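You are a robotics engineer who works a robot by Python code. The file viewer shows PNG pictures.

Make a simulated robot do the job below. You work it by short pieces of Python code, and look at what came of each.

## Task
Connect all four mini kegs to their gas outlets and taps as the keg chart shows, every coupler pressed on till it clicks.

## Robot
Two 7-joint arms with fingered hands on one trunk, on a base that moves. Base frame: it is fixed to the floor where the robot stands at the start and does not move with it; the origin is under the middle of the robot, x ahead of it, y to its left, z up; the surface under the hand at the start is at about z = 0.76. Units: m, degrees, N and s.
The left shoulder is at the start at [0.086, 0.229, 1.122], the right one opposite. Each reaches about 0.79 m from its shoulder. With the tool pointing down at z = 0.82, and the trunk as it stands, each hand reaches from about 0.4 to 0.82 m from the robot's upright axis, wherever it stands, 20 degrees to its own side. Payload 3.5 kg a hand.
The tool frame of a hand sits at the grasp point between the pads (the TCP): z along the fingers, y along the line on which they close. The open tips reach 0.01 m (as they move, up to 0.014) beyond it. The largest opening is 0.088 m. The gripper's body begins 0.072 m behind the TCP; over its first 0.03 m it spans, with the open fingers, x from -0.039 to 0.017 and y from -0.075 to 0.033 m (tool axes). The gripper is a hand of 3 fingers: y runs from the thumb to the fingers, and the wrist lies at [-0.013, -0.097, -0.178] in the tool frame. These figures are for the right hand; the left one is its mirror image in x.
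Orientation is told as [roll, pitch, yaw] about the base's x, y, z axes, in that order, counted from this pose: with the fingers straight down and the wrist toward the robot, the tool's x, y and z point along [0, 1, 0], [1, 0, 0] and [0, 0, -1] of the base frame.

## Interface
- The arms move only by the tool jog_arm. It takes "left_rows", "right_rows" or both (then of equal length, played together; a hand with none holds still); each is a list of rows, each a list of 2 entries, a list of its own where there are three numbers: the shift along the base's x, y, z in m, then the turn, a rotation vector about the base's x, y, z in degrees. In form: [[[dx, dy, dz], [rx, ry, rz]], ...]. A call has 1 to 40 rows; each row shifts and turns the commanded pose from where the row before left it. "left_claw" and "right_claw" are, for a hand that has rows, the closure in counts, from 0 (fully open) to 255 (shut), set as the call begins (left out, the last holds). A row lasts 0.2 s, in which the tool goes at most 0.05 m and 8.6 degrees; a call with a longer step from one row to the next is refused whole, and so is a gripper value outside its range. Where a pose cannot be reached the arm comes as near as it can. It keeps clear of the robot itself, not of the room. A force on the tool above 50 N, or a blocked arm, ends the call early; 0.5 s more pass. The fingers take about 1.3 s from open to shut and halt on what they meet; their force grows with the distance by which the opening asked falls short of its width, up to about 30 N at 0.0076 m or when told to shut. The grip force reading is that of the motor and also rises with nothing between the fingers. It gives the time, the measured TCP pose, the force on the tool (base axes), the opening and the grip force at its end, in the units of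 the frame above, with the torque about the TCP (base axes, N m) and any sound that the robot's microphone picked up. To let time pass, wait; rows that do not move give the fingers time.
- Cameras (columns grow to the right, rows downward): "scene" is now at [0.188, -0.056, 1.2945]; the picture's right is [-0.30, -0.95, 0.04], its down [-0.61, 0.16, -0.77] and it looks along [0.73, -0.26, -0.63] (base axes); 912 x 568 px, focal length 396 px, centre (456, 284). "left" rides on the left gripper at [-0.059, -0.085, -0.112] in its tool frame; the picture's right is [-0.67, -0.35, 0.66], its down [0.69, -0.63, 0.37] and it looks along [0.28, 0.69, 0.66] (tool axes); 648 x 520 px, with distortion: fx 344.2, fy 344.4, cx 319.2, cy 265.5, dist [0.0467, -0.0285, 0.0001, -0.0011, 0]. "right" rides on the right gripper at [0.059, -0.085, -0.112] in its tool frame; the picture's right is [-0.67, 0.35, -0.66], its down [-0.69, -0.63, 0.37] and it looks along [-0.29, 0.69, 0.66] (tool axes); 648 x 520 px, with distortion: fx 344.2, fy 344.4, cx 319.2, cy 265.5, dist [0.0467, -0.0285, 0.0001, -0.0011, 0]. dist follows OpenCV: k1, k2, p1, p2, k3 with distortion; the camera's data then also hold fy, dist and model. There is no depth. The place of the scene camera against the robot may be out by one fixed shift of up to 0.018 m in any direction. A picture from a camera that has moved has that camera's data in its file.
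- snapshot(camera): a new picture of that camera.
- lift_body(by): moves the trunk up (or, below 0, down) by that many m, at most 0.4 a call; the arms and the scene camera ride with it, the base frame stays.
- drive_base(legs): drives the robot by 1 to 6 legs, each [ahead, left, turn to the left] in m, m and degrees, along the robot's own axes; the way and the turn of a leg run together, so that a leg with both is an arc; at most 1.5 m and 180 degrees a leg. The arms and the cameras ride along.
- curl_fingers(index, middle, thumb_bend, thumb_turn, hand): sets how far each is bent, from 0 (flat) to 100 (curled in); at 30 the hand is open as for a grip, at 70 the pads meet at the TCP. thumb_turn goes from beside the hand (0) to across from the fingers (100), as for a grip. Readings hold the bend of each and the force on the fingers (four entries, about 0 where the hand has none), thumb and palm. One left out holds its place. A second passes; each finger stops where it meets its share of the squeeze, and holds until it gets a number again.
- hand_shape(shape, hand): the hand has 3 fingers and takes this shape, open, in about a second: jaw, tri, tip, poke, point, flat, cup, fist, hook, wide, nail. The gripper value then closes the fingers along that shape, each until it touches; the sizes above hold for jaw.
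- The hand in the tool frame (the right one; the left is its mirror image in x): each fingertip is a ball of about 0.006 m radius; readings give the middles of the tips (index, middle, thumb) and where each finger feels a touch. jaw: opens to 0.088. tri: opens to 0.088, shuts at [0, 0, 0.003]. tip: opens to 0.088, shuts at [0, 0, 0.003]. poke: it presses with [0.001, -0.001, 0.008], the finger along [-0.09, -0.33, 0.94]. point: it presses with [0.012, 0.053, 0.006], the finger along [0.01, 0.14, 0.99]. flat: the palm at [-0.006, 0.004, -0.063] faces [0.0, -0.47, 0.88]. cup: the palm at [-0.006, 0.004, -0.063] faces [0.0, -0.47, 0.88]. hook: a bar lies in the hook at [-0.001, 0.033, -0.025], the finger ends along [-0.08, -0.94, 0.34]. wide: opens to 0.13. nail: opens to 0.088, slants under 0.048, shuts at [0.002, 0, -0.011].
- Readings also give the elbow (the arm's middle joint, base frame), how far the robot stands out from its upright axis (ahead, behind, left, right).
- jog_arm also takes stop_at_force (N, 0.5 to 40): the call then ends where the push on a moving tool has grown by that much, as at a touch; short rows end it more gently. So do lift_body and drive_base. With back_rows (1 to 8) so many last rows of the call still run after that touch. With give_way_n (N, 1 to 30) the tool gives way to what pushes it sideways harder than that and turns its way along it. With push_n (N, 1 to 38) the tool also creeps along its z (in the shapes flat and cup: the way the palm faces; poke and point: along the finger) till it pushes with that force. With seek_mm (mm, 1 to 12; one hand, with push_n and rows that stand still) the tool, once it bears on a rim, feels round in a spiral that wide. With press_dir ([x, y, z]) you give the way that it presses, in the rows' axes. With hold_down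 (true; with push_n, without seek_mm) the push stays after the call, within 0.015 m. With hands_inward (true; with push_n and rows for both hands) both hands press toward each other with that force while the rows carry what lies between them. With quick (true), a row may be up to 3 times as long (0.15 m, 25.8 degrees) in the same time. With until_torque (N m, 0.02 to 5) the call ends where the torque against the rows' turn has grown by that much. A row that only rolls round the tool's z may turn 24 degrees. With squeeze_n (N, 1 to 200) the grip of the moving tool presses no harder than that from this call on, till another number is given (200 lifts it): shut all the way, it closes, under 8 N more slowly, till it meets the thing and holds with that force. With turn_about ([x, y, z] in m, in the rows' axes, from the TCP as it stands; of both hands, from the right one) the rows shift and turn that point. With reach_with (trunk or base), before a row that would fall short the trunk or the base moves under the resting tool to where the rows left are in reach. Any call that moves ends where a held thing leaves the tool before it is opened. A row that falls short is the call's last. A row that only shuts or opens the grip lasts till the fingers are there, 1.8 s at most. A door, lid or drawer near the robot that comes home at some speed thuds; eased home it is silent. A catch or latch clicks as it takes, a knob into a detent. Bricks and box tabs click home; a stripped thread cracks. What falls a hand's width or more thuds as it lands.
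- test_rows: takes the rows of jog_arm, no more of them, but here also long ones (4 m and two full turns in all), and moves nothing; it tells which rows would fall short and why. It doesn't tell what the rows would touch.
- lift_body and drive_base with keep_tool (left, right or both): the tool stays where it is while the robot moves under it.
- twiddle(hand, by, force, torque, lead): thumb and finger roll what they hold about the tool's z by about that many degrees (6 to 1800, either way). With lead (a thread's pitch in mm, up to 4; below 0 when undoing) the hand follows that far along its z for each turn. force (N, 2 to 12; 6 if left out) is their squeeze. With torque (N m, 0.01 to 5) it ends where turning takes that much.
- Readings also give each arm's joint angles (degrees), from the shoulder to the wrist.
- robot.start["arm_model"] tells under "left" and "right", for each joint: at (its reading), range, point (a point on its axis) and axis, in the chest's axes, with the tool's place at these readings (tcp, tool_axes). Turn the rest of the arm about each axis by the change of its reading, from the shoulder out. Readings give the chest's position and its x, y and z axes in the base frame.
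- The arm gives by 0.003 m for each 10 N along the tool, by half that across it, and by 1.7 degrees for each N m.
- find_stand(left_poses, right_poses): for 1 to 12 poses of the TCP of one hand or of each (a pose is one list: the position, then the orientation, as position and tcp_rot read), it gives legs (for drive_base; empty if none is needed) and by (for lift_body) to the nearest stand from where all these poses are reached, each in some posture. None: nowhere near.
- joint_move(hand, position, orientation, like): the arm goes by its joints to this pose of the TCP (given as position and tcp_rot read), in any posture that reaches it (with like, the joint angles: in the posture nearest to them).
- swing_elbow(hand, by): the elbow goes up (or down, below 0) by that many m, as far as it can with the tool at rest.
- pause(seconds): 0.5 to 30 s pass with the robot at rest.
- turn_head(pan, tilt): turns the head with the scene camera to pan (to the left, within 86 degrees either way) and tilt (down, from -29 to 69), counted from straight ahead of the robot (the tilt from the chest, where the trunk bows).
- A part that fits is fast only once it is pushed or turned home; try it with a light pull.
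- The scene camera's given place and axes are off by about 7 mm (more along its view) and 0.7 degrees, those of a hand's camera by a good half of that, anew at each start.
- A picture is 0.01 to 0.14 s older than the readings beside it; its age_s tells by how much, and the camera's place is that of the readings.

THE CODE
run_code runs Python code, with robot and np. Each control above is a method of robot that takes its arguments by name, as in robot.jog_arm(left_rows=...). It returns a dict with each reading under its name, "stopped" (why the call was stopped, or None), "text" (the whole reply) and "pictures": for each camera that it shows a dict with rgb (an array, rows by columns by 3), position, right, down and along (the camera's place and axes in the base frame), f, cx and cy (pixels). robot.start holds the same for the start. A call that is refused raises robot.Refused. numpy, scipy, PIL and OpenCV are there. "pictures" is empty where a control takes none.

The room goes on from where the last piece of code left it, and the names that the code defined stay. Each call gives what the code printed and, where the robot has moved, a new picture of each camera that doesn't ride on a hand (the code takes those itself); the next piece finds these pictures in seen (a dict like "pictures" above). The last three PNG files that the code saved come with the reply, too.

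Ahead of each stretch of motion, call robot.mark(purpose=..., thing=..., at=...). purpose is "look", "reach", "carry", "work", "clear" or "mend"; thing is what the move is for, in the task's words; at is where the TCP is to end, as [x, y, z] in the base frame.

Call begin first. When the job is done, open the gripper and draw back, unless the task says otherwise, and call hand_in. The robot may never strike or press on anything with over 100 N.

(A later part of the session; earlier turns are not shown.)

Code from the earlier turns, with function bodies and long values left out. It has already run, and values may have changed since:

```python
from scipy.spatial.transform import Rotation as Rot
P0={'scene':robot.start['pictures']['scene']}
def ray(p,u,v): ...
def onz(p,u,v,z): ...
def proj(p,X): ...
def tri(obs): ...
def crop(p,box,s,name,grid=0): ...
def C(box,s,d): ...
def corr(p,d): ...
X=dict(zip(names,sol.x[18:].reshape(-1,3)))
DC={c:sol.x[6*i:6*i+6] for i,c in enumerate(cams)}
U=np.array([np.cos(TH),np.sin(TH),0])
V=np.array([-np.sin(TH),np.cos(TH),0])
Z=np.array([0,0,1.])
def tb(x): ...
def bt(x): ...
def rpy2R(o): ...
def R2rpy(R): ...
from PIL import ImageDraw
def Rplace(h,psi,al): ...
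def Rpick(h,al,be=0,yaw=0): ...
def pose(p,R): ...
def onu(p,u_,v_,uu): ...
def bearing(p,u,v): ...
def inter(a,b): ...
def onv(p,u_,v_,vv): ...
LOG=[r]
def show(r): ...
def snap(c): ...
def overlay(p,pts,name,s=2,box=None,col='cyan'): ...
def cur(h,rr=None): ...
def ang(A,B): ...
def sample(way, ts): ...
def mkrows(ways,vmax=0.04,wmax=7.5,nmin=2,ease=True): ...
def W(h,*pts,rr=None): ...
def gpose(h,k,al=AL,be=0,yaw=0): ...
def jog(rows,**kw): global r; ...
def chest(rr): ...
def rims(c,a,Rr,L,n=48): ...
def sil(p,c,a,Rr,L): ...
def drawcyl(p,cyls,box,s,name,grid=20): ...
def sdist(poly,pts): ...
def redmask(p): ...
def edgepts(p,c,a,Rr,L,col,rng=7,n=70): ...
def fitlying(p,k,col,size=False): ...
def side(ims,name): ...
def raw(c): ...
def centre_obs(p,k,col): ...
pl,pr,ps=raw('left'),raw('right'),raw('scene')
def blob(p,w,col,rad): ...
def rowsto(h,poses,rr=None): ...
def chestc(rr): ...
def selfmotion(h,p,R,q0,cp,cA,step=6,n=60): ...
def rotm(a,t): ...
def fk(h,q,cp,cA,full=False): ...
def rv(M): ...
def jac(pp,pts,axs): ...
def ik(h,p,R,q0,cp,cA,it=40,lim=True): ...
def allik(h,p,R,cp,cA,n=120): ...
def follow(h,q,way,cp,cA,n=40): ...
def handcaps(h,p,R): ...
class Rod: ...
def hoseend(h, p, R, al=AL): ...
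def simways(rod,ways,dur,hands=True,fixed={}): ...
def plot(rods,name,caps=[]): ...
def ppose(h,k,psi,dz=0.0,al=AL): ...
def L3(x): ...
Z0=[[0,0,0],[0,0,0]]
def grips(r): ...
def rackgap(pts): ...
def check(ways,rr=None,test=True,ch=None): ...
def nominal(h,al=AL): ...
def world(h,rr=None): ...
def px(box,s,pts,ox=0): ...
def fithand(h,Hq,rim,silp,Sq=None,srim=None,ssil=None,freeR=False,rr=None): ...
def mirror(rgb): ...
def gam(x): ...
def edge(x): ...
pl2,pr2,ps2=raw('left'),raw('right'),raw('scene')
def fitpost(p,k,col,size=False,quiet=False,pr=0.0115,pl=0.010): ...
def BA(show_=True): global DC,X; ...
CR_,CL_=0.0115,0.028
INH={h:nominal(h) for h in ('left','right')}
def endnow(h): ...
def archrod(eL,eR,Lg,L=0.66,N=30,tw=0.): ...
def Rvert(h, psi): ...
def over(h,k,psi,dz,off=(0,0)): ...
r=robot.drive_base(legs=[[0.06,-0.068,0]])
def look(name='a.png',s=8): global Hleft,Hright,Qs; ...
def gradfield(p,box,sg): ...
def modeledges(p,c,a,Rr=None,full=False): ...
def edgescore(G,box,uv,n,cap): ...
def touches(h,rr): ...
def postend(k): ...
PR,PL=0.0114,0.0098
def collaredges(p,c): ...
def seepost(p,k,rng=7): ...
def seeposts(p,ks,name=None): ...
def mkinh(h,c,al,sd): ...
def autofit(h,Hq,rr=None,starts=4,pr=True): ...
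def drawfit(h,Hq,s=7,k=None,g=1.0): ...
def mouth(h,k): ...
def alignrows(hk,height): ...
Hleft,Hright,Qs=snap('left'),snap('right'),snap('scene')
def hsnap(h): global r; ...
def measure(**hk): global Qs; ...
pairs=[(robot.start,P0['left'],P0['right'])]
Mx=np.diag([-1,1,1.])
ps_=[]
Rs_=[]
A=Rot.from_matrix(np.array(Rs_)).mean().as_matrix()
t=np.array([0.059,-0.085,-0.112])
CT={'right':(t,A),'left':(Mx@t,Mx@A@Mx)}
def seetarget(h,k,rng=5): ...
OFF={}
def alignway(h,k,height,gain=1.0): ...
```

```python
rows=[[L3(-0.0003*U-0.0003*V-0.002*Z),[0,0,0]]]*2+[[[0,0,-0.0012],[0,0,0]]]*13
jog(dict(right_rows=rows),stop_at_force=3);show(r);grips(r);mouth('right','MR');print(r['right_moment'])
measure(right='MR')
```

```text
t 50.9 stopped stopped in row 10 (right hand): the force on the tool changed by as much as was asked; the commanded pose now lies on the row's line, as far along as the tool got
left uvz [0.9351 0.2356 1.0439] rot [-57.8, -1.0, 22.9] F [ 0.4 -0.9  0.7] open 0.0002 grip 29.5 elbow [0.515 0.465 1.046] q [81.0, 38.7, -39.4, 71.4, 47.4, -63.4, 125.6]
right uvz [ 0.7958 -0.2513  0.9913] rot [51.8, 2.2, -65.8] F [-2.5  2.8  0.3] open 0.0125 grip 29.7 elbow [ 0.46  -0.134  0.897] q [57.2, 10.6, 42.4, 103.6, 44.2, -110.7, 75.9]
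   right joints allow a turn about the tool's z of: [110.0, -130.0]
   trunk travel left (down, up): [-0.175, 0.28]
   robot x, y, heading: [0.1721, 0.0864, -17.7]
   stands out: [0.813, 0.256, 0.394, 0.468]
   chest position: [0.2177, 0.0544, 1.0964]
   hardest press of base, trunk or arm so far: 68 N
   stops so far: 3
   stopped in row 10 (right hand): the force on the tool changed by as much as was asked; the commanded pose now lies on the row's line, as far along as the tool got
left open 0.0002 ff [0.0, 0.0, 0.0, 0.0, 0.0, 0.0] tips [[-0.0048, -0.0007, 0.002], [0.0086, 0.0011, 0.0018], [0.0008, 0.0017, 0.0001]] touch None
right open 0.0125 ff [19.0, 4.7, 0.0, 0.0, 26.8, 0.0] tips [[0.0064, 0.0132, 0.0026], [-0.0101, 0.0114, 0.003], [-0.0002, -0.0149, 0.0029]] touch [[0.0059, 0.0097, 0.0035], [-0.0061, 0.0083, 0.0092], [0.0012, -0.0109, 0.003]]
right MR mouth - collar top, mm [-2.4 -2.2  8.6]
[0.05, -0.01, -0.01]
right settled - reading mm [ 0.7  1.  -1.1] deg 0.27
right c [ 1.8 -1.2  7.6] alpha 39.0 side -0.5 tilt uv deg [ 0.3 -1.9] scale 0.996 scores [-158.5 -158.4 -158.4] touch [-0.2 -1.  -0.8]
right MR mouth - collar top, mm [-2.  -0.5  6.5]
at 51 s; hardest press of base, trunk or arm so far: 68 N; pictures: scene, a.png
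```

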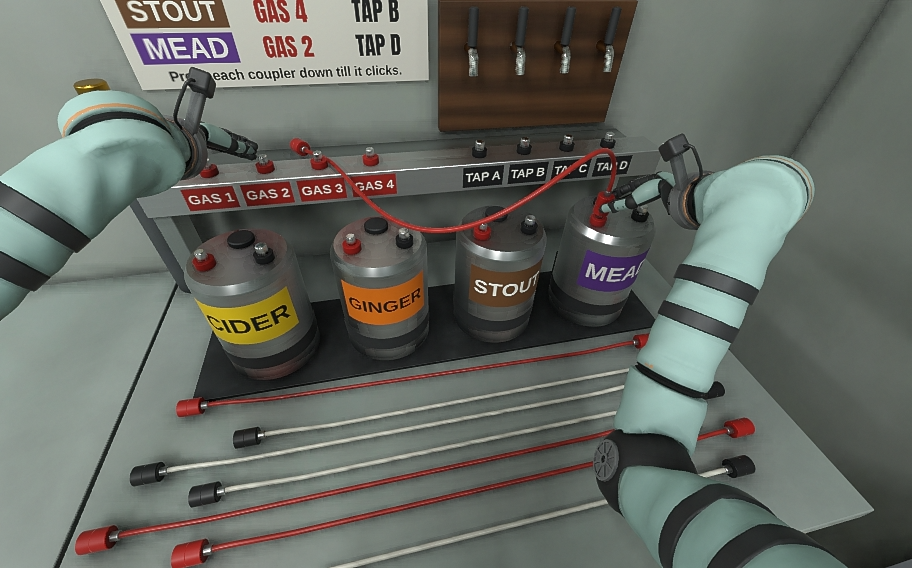

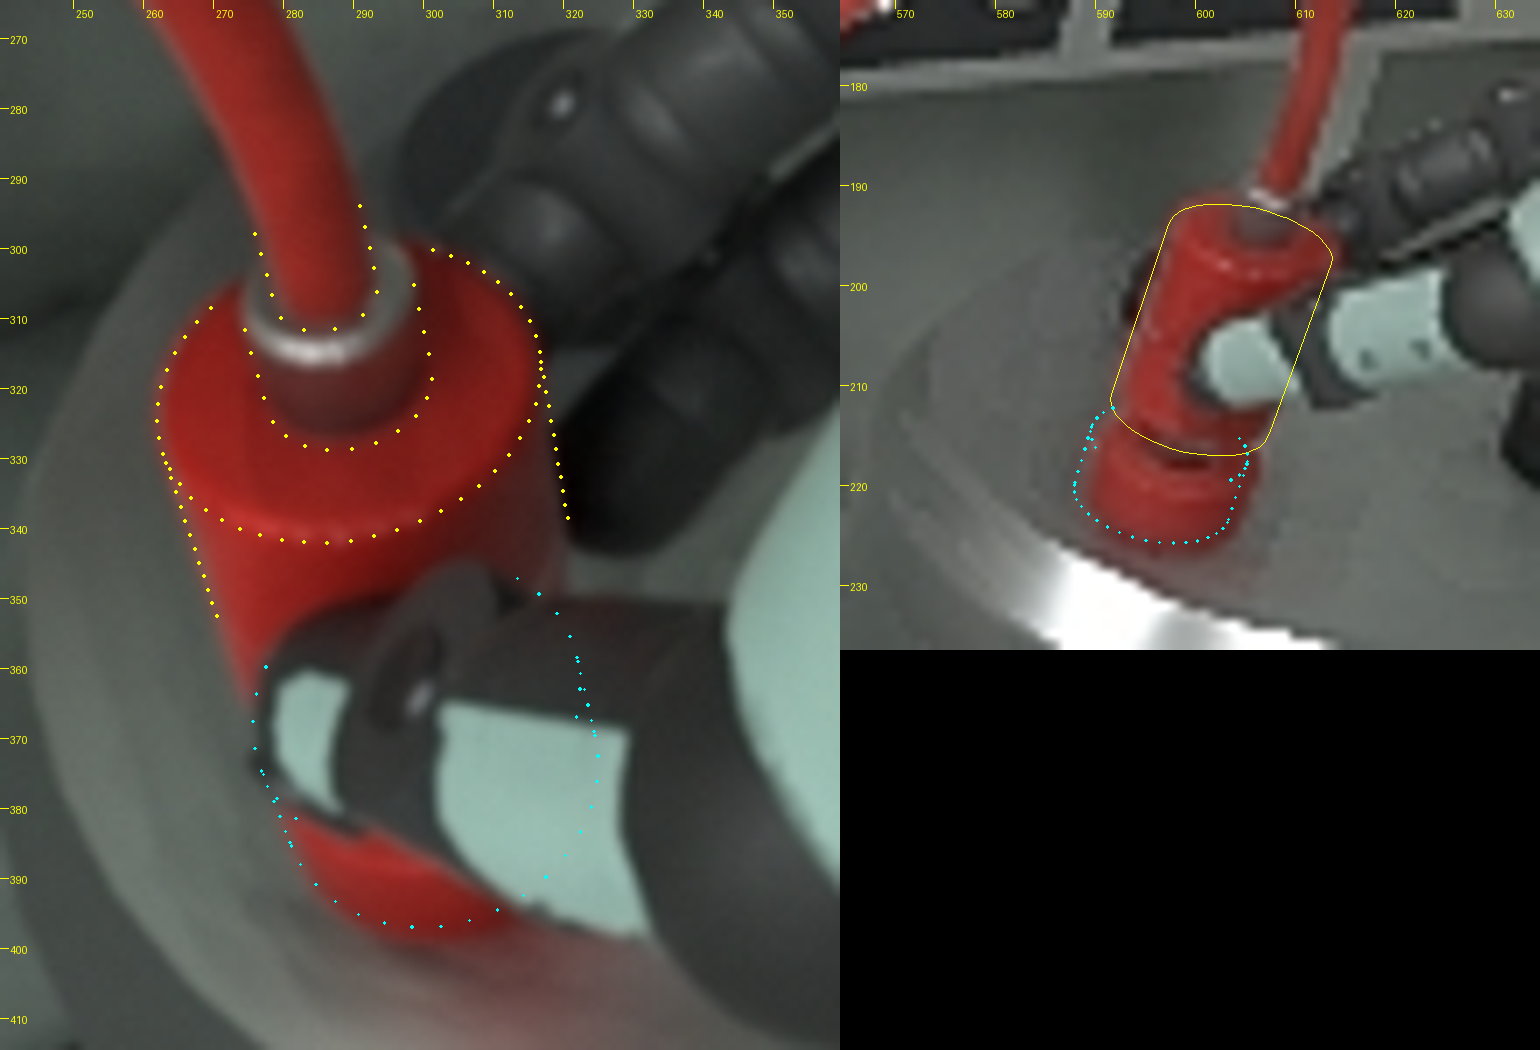

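```python
rows=[[L3(0.0001*U+0.0005*V-0.0008*Z),[0,0,0]]]*2+[[[0,0,-0.001],[0,0,0]]]*10
jog(dict(right_rows=rows),stop_at_force=10);show(r);grips(r);mouth('right','MR');print(r['right_moment'])
measure(right='MR')
```

```text
t 53.8 stopped stopped in row 10 (right hand): the force on the tool changed by as much as was asked; the commanded pose now lies on the row's line, as far along as the tool got
left uvz [0.9365 0.2357 1.0427] rot [-57.8, -1.0, 22.9] F [-0.4 -0.1 -0.4] open 0.0002 grip 29.7 elbow [0.515 0.465 1.046] q [81.0, 38.5, -39.5, 71.1, 47.3, -63.1, 125.5]
right uvz [ 0.7953 -0.2505  0.9857] rot [51.9, 2.2, -65.8] F [-3.5  1.3  3.6] open 0.0125 grip 30.5 elbow [ 0.456 -0.135  0.895] q [56.6, 10.5, 42.4, 103.4, 44.3, -109.8, 75.4]
   right joints allow a turn about the tool's z of: [110.0, -130.0]
   trunk travel left (down, up): [-0.175, 0.28]
   robot x, y, heading: [0.1722, 0.0864, -17.7]
   stands out: [0.813, 0.256, 0.393, 0.469]
   chest position: [0.2168, 0.0539, 1.0956]
   hardest press of base, trunk or arm so far: 68 N
   stops so far: 3
   stopped in row 10 (right hand): the force on the tool changed by as much as was asked; the commanded pose now lies on the row's line, as far along as the tool got
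left open 0.0002 ff [0.0, 0.1, 0.0, 0.1, 0.0, 0.0] tips [[-0.0048, -0.0007, 0.002], [0.0086, 0.0011, 0.0018], [0.0008, 0.0017, 0.0001]] touch None
right open 0.0125 ff [20.4, 5.8, 0.1, 0.0, 27.7, 0.0] tips [[0.0055, 0.0131, 0.003], [-0.0101, 0.0114, 0.003], [-0.0001, -0.0136, 0.0021]] touch [[0.0051, 0.0096, 0.0032], [-0.0051, 0.0086, 0.0085], [0.001, -0.0107, 0.0033]]
right MR mouth - collar top, mm [-3.2 -0.7  2. ]
[0.01, 0.01, 0.03]
right settled - reading mm [-0.6  0.1  1. ] deg 0.10
right c [ 2.6 -1.   7.6] alpha 40.9 side -0.7 tilt uv deg [-1.1 -3.1] scale 0.998 scores [-159.4 -159.4 -159.4] touch [-0.4 -0.7 -0.6]
right MR mouth - collar top, mm [-2.9 -0.1  3.7]
at 54 s; hardest press of base, trunk or arm so far: 68 N; pictures: scene, a.png
```

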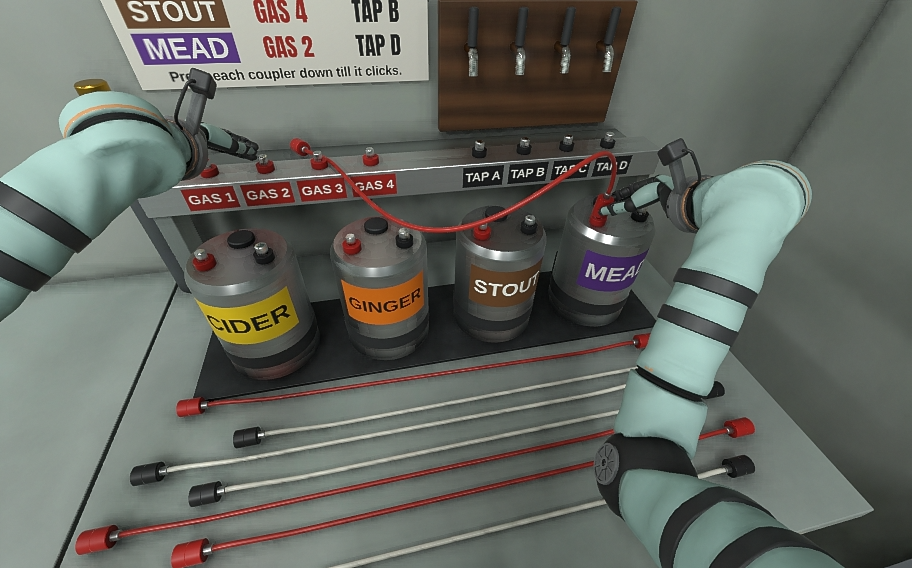

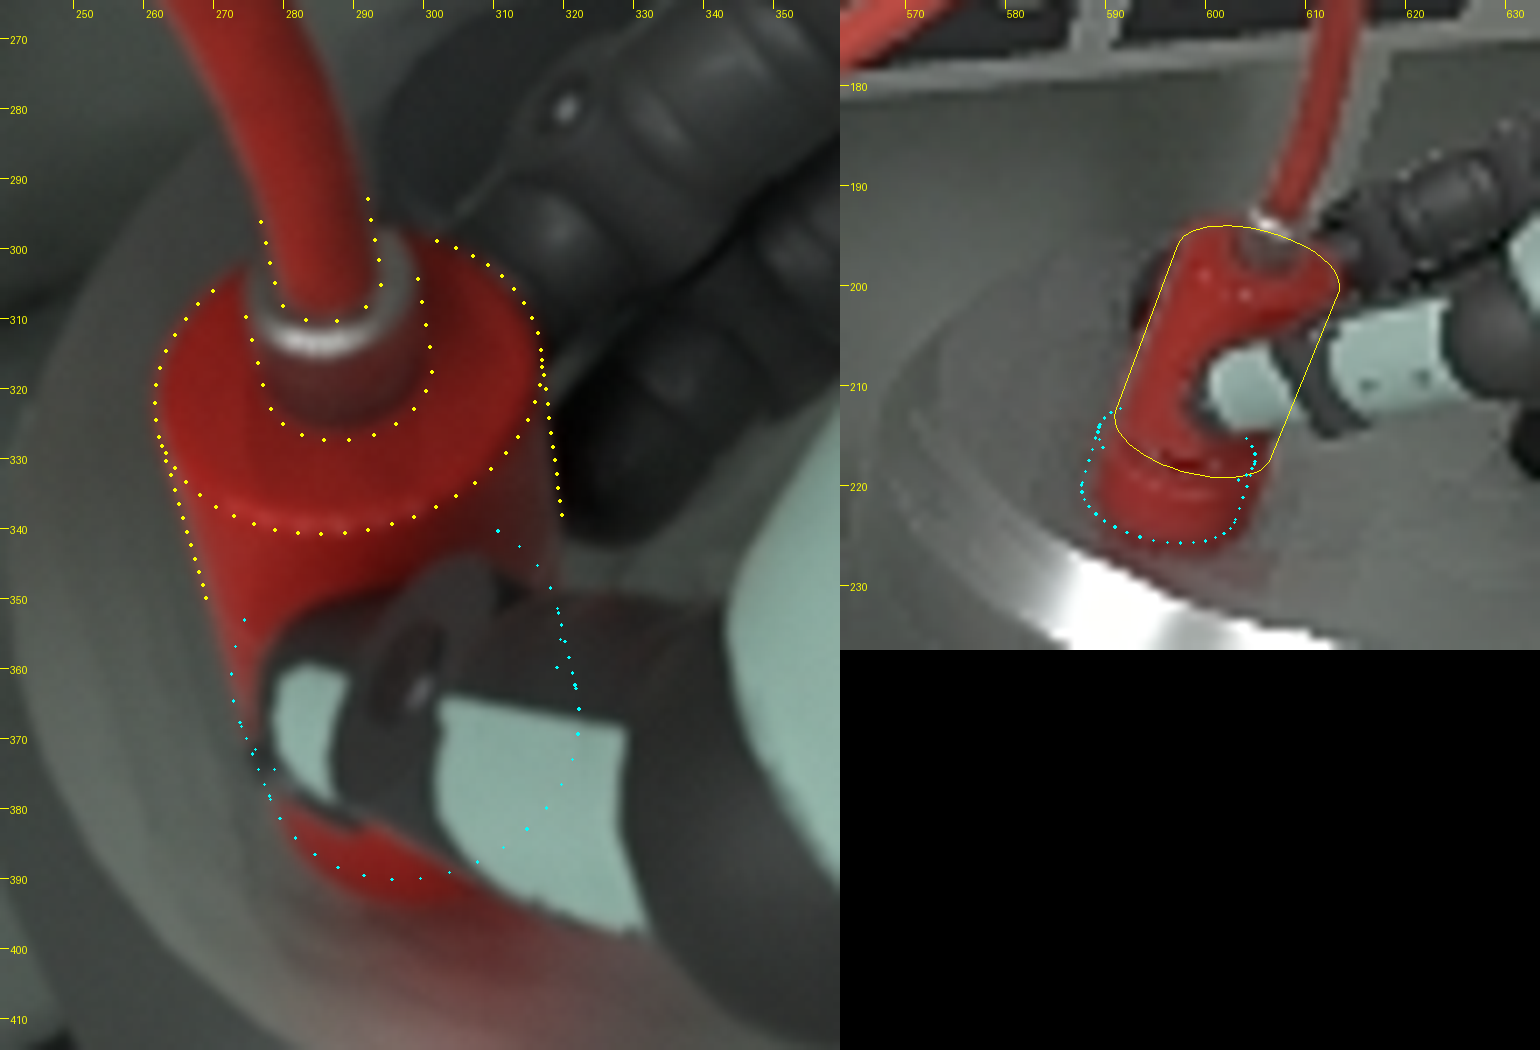

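```python
jog(dict(right_rows=[Z0]*5),push_n=20,press_dir=[0,0,-1]);show(r);grips(r);mouth('right','MR');print(r['right_moment'],r.get('right_mean force'))
measure(right='MR')
```

```text
t 55.1 stopped None
left uvz [0.9358 0.2349 1.0433] rot [-57.8, -0.9, 22.9] F [-1.  -0.3 -0.9] open 0.0002 grip 30.2 elbow [0.515 0.465 1.046] q [81.0, 38.4, -39.6, 70.8, 47.3, -62.9, 125.3]
right uvz [ 0.796  -0.2504  0.9808] rot [52.3, 1.8, -65.9] F [-3.  -0.3 15.9] open 0.0129 grip 30.2 elbow [ 0.452 -0.133  0.89 ] q [55.5, 10.3, 42.1, 103.1, 43.8, -107.5, 74.4]
   right joints allow a turn about the tool's z of: [110.0, -130.0]
   trunk travel left (down, up): [-0.175, 0.28]
   robot x, y, heading: [0.1721, 0.0863, -17.7]
   stands out: [0.812, 0.256, 0.393, 0.468]
   chest position: [0.2167, 0.055, 1.0966]
   heard: snap
   hardest press of base, trunk or arm so far: 68 N
   stops so far: 3
left open 0.0002 ff [0.0, 0.1, 0.0, 0.1, 0.0, 0.0] tips [[-0.0048, -0.0007, 0.002], [0.0086, 0.0011, 0.0018], [0.0008, 0.0017, 0.0001]] touch None
right open 0.0129 ff [20.1, 6.4, 0.0, 0.0, 28.5, 0.0] tips [[0.0055, 0.0131, 0.003], [-0.0075, 0.0104, 0.003], [0.0005, -0.0138, 0.0015]] touch [[0.0054, 0.0097, 0.003], [-0.0052, 0.0094, 0.0086], [0.0021, -0.0109, 0.0027]]
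right MR mouth - collar top, mm [-1.4 -0.3 -2.1]
[-0.01, 0.0, -0.03] [-3.57, -0.14, 11.94]
right settled - reading mm [-0.1  0.5  1.7] deg 0.25
right c [ 3.8 -0.9  7.2] alpha 38.1 side -1.1 tilt uv deg [ 0.2 -1. ] scale 0.998 scores [-155.4 -155.4 -155.4] touch [-0.3 -0.1 -0.2]
right MR mouth - collar top, mm [-1.6 -0.1  0.7]
at 55 s; hardest press of base, trunk or arm so far: 68 N; pictures: scene, a.png
```

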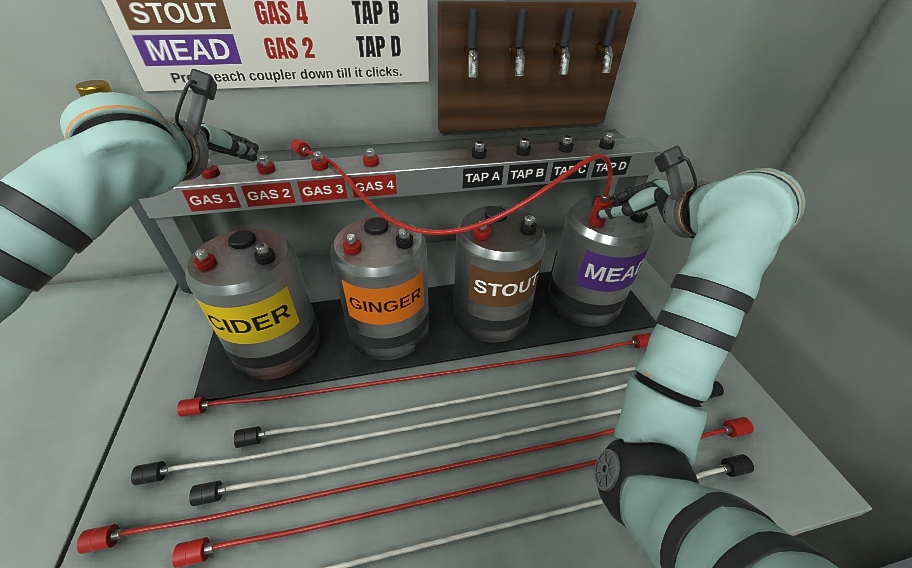

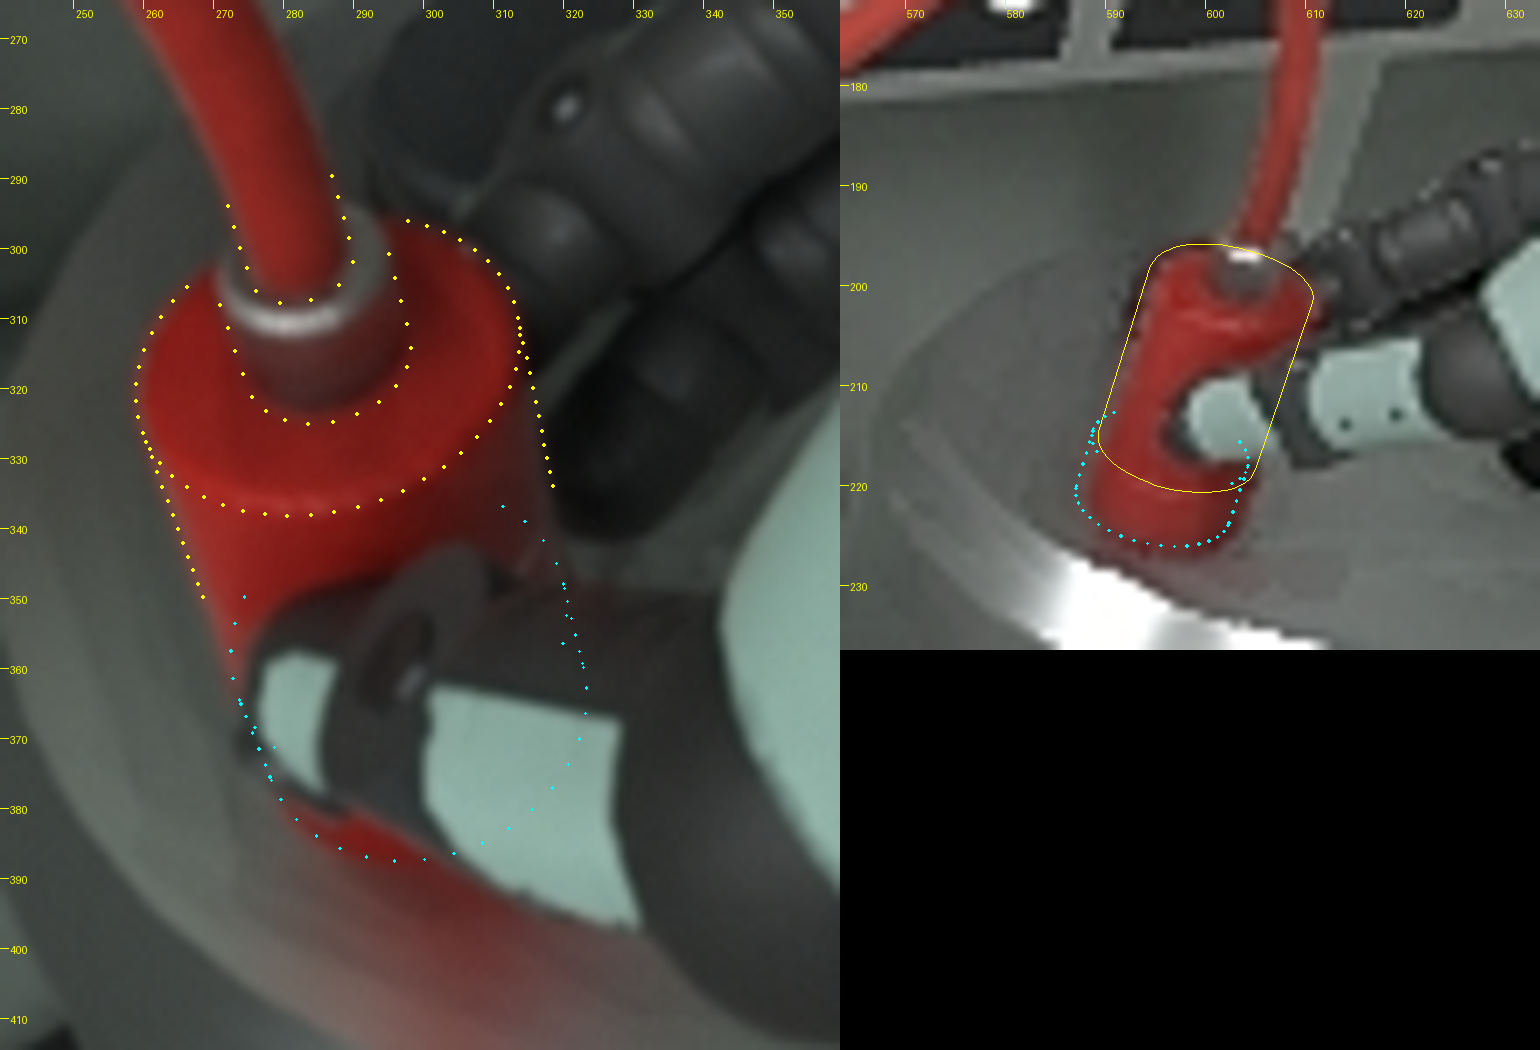

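```python
z0=cur('right')[0][2]
jog(dict(right_rows=[[[0,0,0.001],[0,0,0]]]*5),stop_at_force=4);show(r);grips(r);print(cur('right')[0][2]-z0)
measure(right='MR')
```

```text
t 56.1 stopped stopped in row 2 (right hand): the force on the tool changed by as much as was asked; the commanded pose now lies on the row's line, as far along as the tool got
left uvz [0.9362 0.2342 1.0415] rot [-57.8, -0.9, 22.8] F [ 1.3 -0.3  0. ] open 0.0002 grip 30.5 elbow [0.517 0.462 1.044] q [81.0, 38.4, -39.5, 70.8, 47.1, -62.9, 125.4]
right uvz [ 0.795  -0.2519  0.9818] rot [52.1, 2.3, -65.8] F [-4.6  1.9  3.4] open 0.0119 grip 30.3 elbow [ 0.453 -0.134  0.892] q [55.9, 10.4, 42.3, 103.4, 44.0, -108.7, 74.9]
   right joints allow a turn about the tool's z of: [110.0, -130.0]
   trunk travel left (down, up): [-0.175, 0.28]
   robot x, y, heading: [0.1721, 0.0864, -17.7]
   stands out: [0.814, 0.256, 0.393, 0.469]
   chest position: [0.2165, 0.0526, 1.0972]
   hardest press of base, trunk or arm so far: 68 N
   stops so far: 3
   stopped in row 2 (right hand): the force on the tool changed by as much as was asked; the commanded pose now lies on the row's line, as far along as the tool got
left open 0.0002 ff [0.0, 0.0, 0.0, 0.1, 0.0, 0.2] tips [[-0.0048, -0.0007, 0.002], [0.0086, 0.0011, 0.0018], [0.0008, 0.0017, 0.0001]] touch None
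right open 0.0119 ff [18.4, 5.2, 0.0, 0.0, 27.4, 0.0] tips [[0.0049, 0.0127, 0.0015], [-0.0089, 0.0107, 0.0031], [0.0005, -0.0138, 0.0015]] touch [[0.0062, 0.0104, 0.0026], [-0.0051, 0.0091, 0.0095], [0.0009, -0.0113, 0.003]]
-0.0006656767761321625
right settled - reading mm [0.5 1.5 1.3] deg 0.10
right c [ 3.  -1.1  8.3] alpha 36.9 side -1.5 tilt uv deg [1.2 0.1] scale 1.000 scores [-153.1 -153.1 -153.1] touch [ 0.7 -0.5  0.3]
right MR mouth - collar top, mm [-2.1 -0.4 -0.1]
at 56 s; hardest press of base, trunk or arm so far: 68 N; pictures: scene, a.png
```

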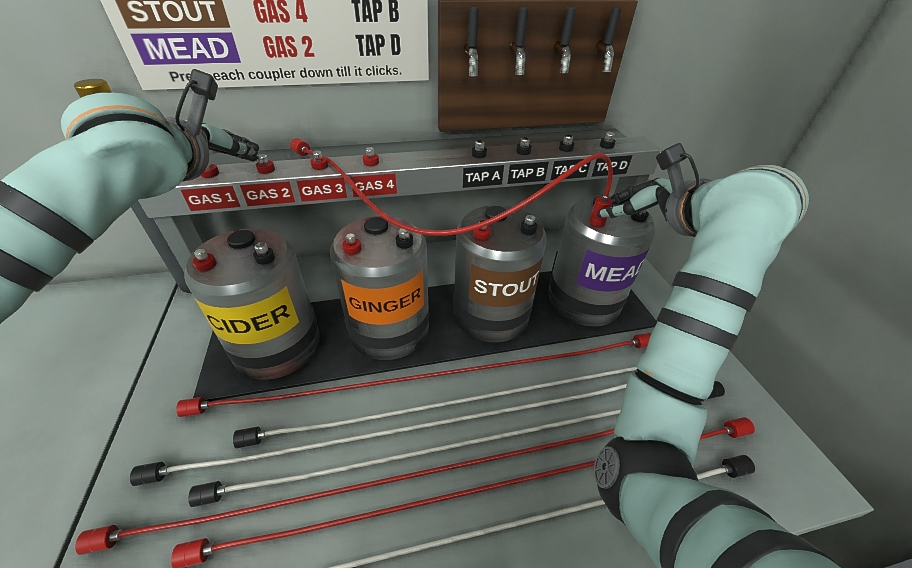

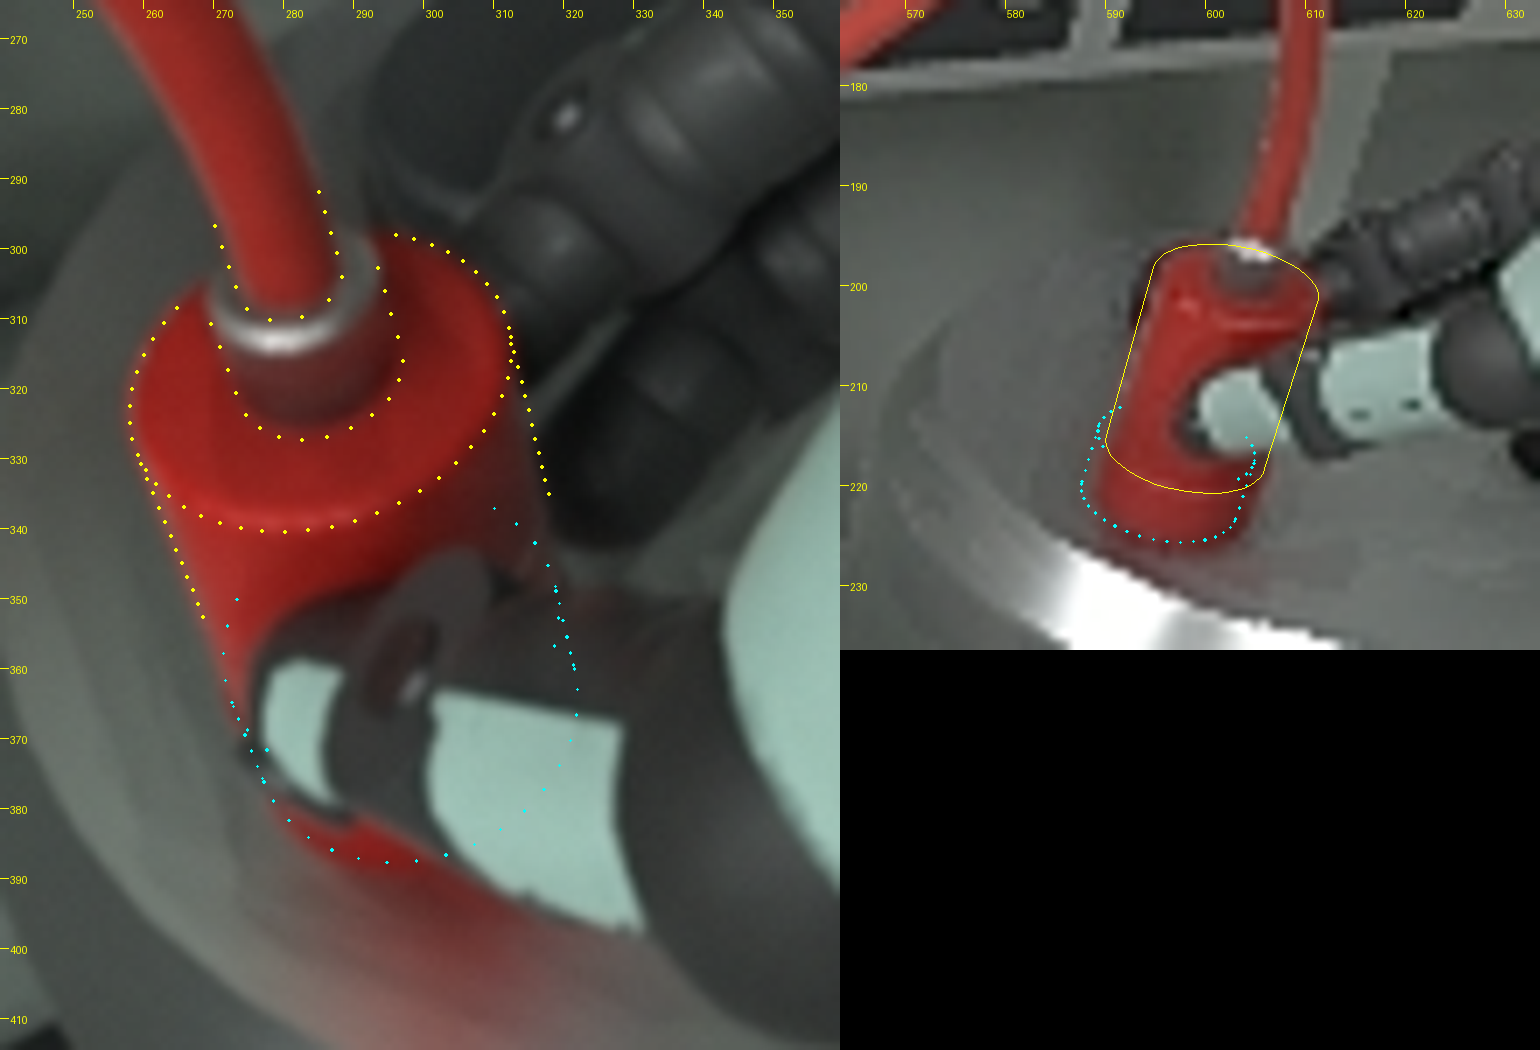

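```python
jog(dict(right_rows=[[[0,0,0.001],[0,0,0]]]*4+[Z0]*2),stop_at_force=8);show(r);print(r.get('right_mean force'))
measure(right='MR')
```

```text
t 57.5 stopped None
left uvz [0.9362 0.2341 1.0416] rot [-57.8, -0.9, 22.8] F [-0.3  0.1  1.1] open 0.0002 grip 29.5 elbow [0.518 0.465 1.047] q [80.9, 38.5, -39.5, 71.0, 47.2, -62.9, 125.4]
right uvz [ 0.798  -0.2514  0.9838] rot [51.9, 2.4, -65.9] F [-7.  -0.9 -1.2] open 0.0114 grip 30.3 elbow [ 0.454 -0.133  0.894] q [56.4, 10.3, 42.2, 103.4, 43.8, -109.5, 75.4]
   right joints allow a turn about the tool's z of: [110.0, -130.0]
   trunk travel left (down, up): [-0.175, 0.28]
   robot x, y, heading: [0.1721, 0.0863, -17.7]
   stands out: [0.814, 0.256, 0.393, 0.468]
   chest position: [0.2178, 0.0545, 1.0951]
   hardest press of base, trunk or arm so far: 68 N
   stops so far: 3
[-5.76, 1.86, -2.24]
right settled - reading mm [-1.1  2.2 -0.1] deg 0.08
right c [ 1.3 -1.1  8.6] alpha 37.3 side -2.7 tilt uv deg [0.5 0.8] scale 0.998 scores [-158. -158. -158.] touch [-0.1 -0.2 -0.3]
right MR mouth - collar top, mm [-1.2  0.2 -0.9]
at 58 s; hardest press of base, trunk or arm so far: 68 N; pictures: scene, a.png
```

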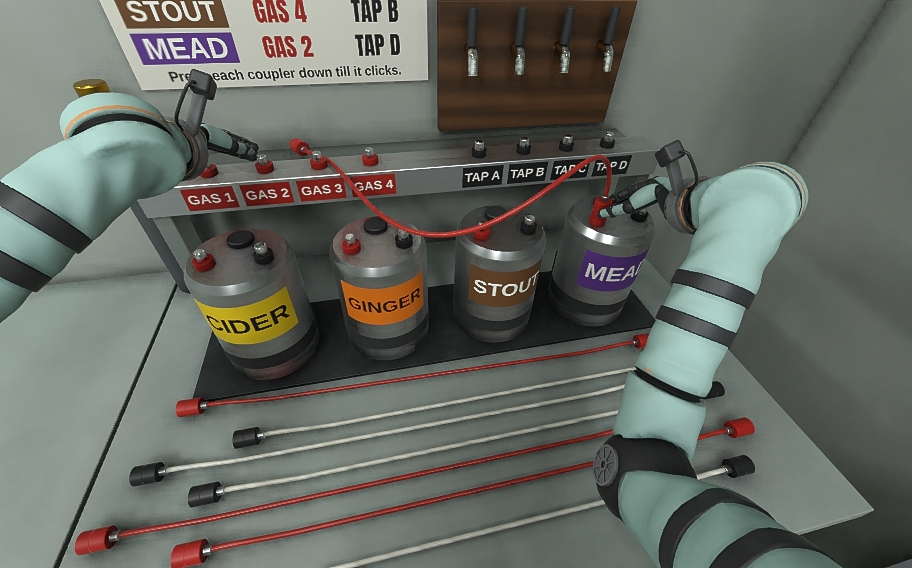

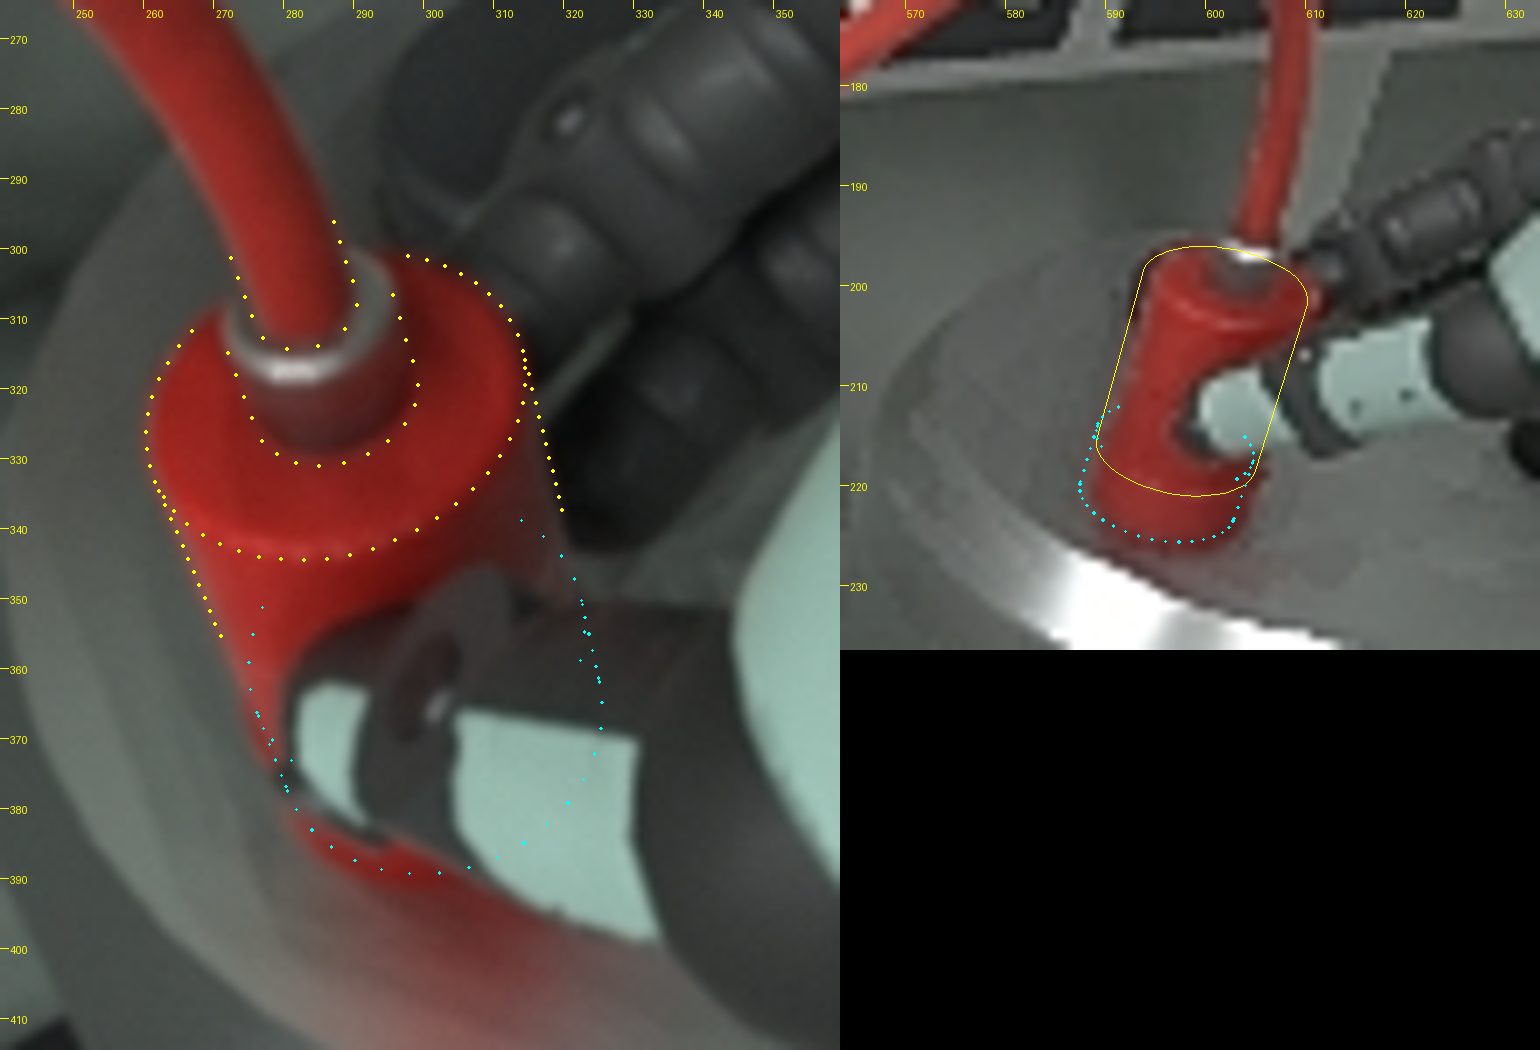

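```python
Hl=hsnap('left');Qs=snap('scene')
crop(Hl,(340,240,648,520),4.5,'a.png',20);crop(Qs,(240,110,640,260),4.5,'b.png',20);crop(Hright,(0,0,648,520),2,'c.png',50)
```

```text
left settled - reading mm [0.8 0.  0.1] deg 0.06
at 58 s; hardest press of base, trunk or arm so far: 68 N; pictures: a.png, b.png, c.png
```

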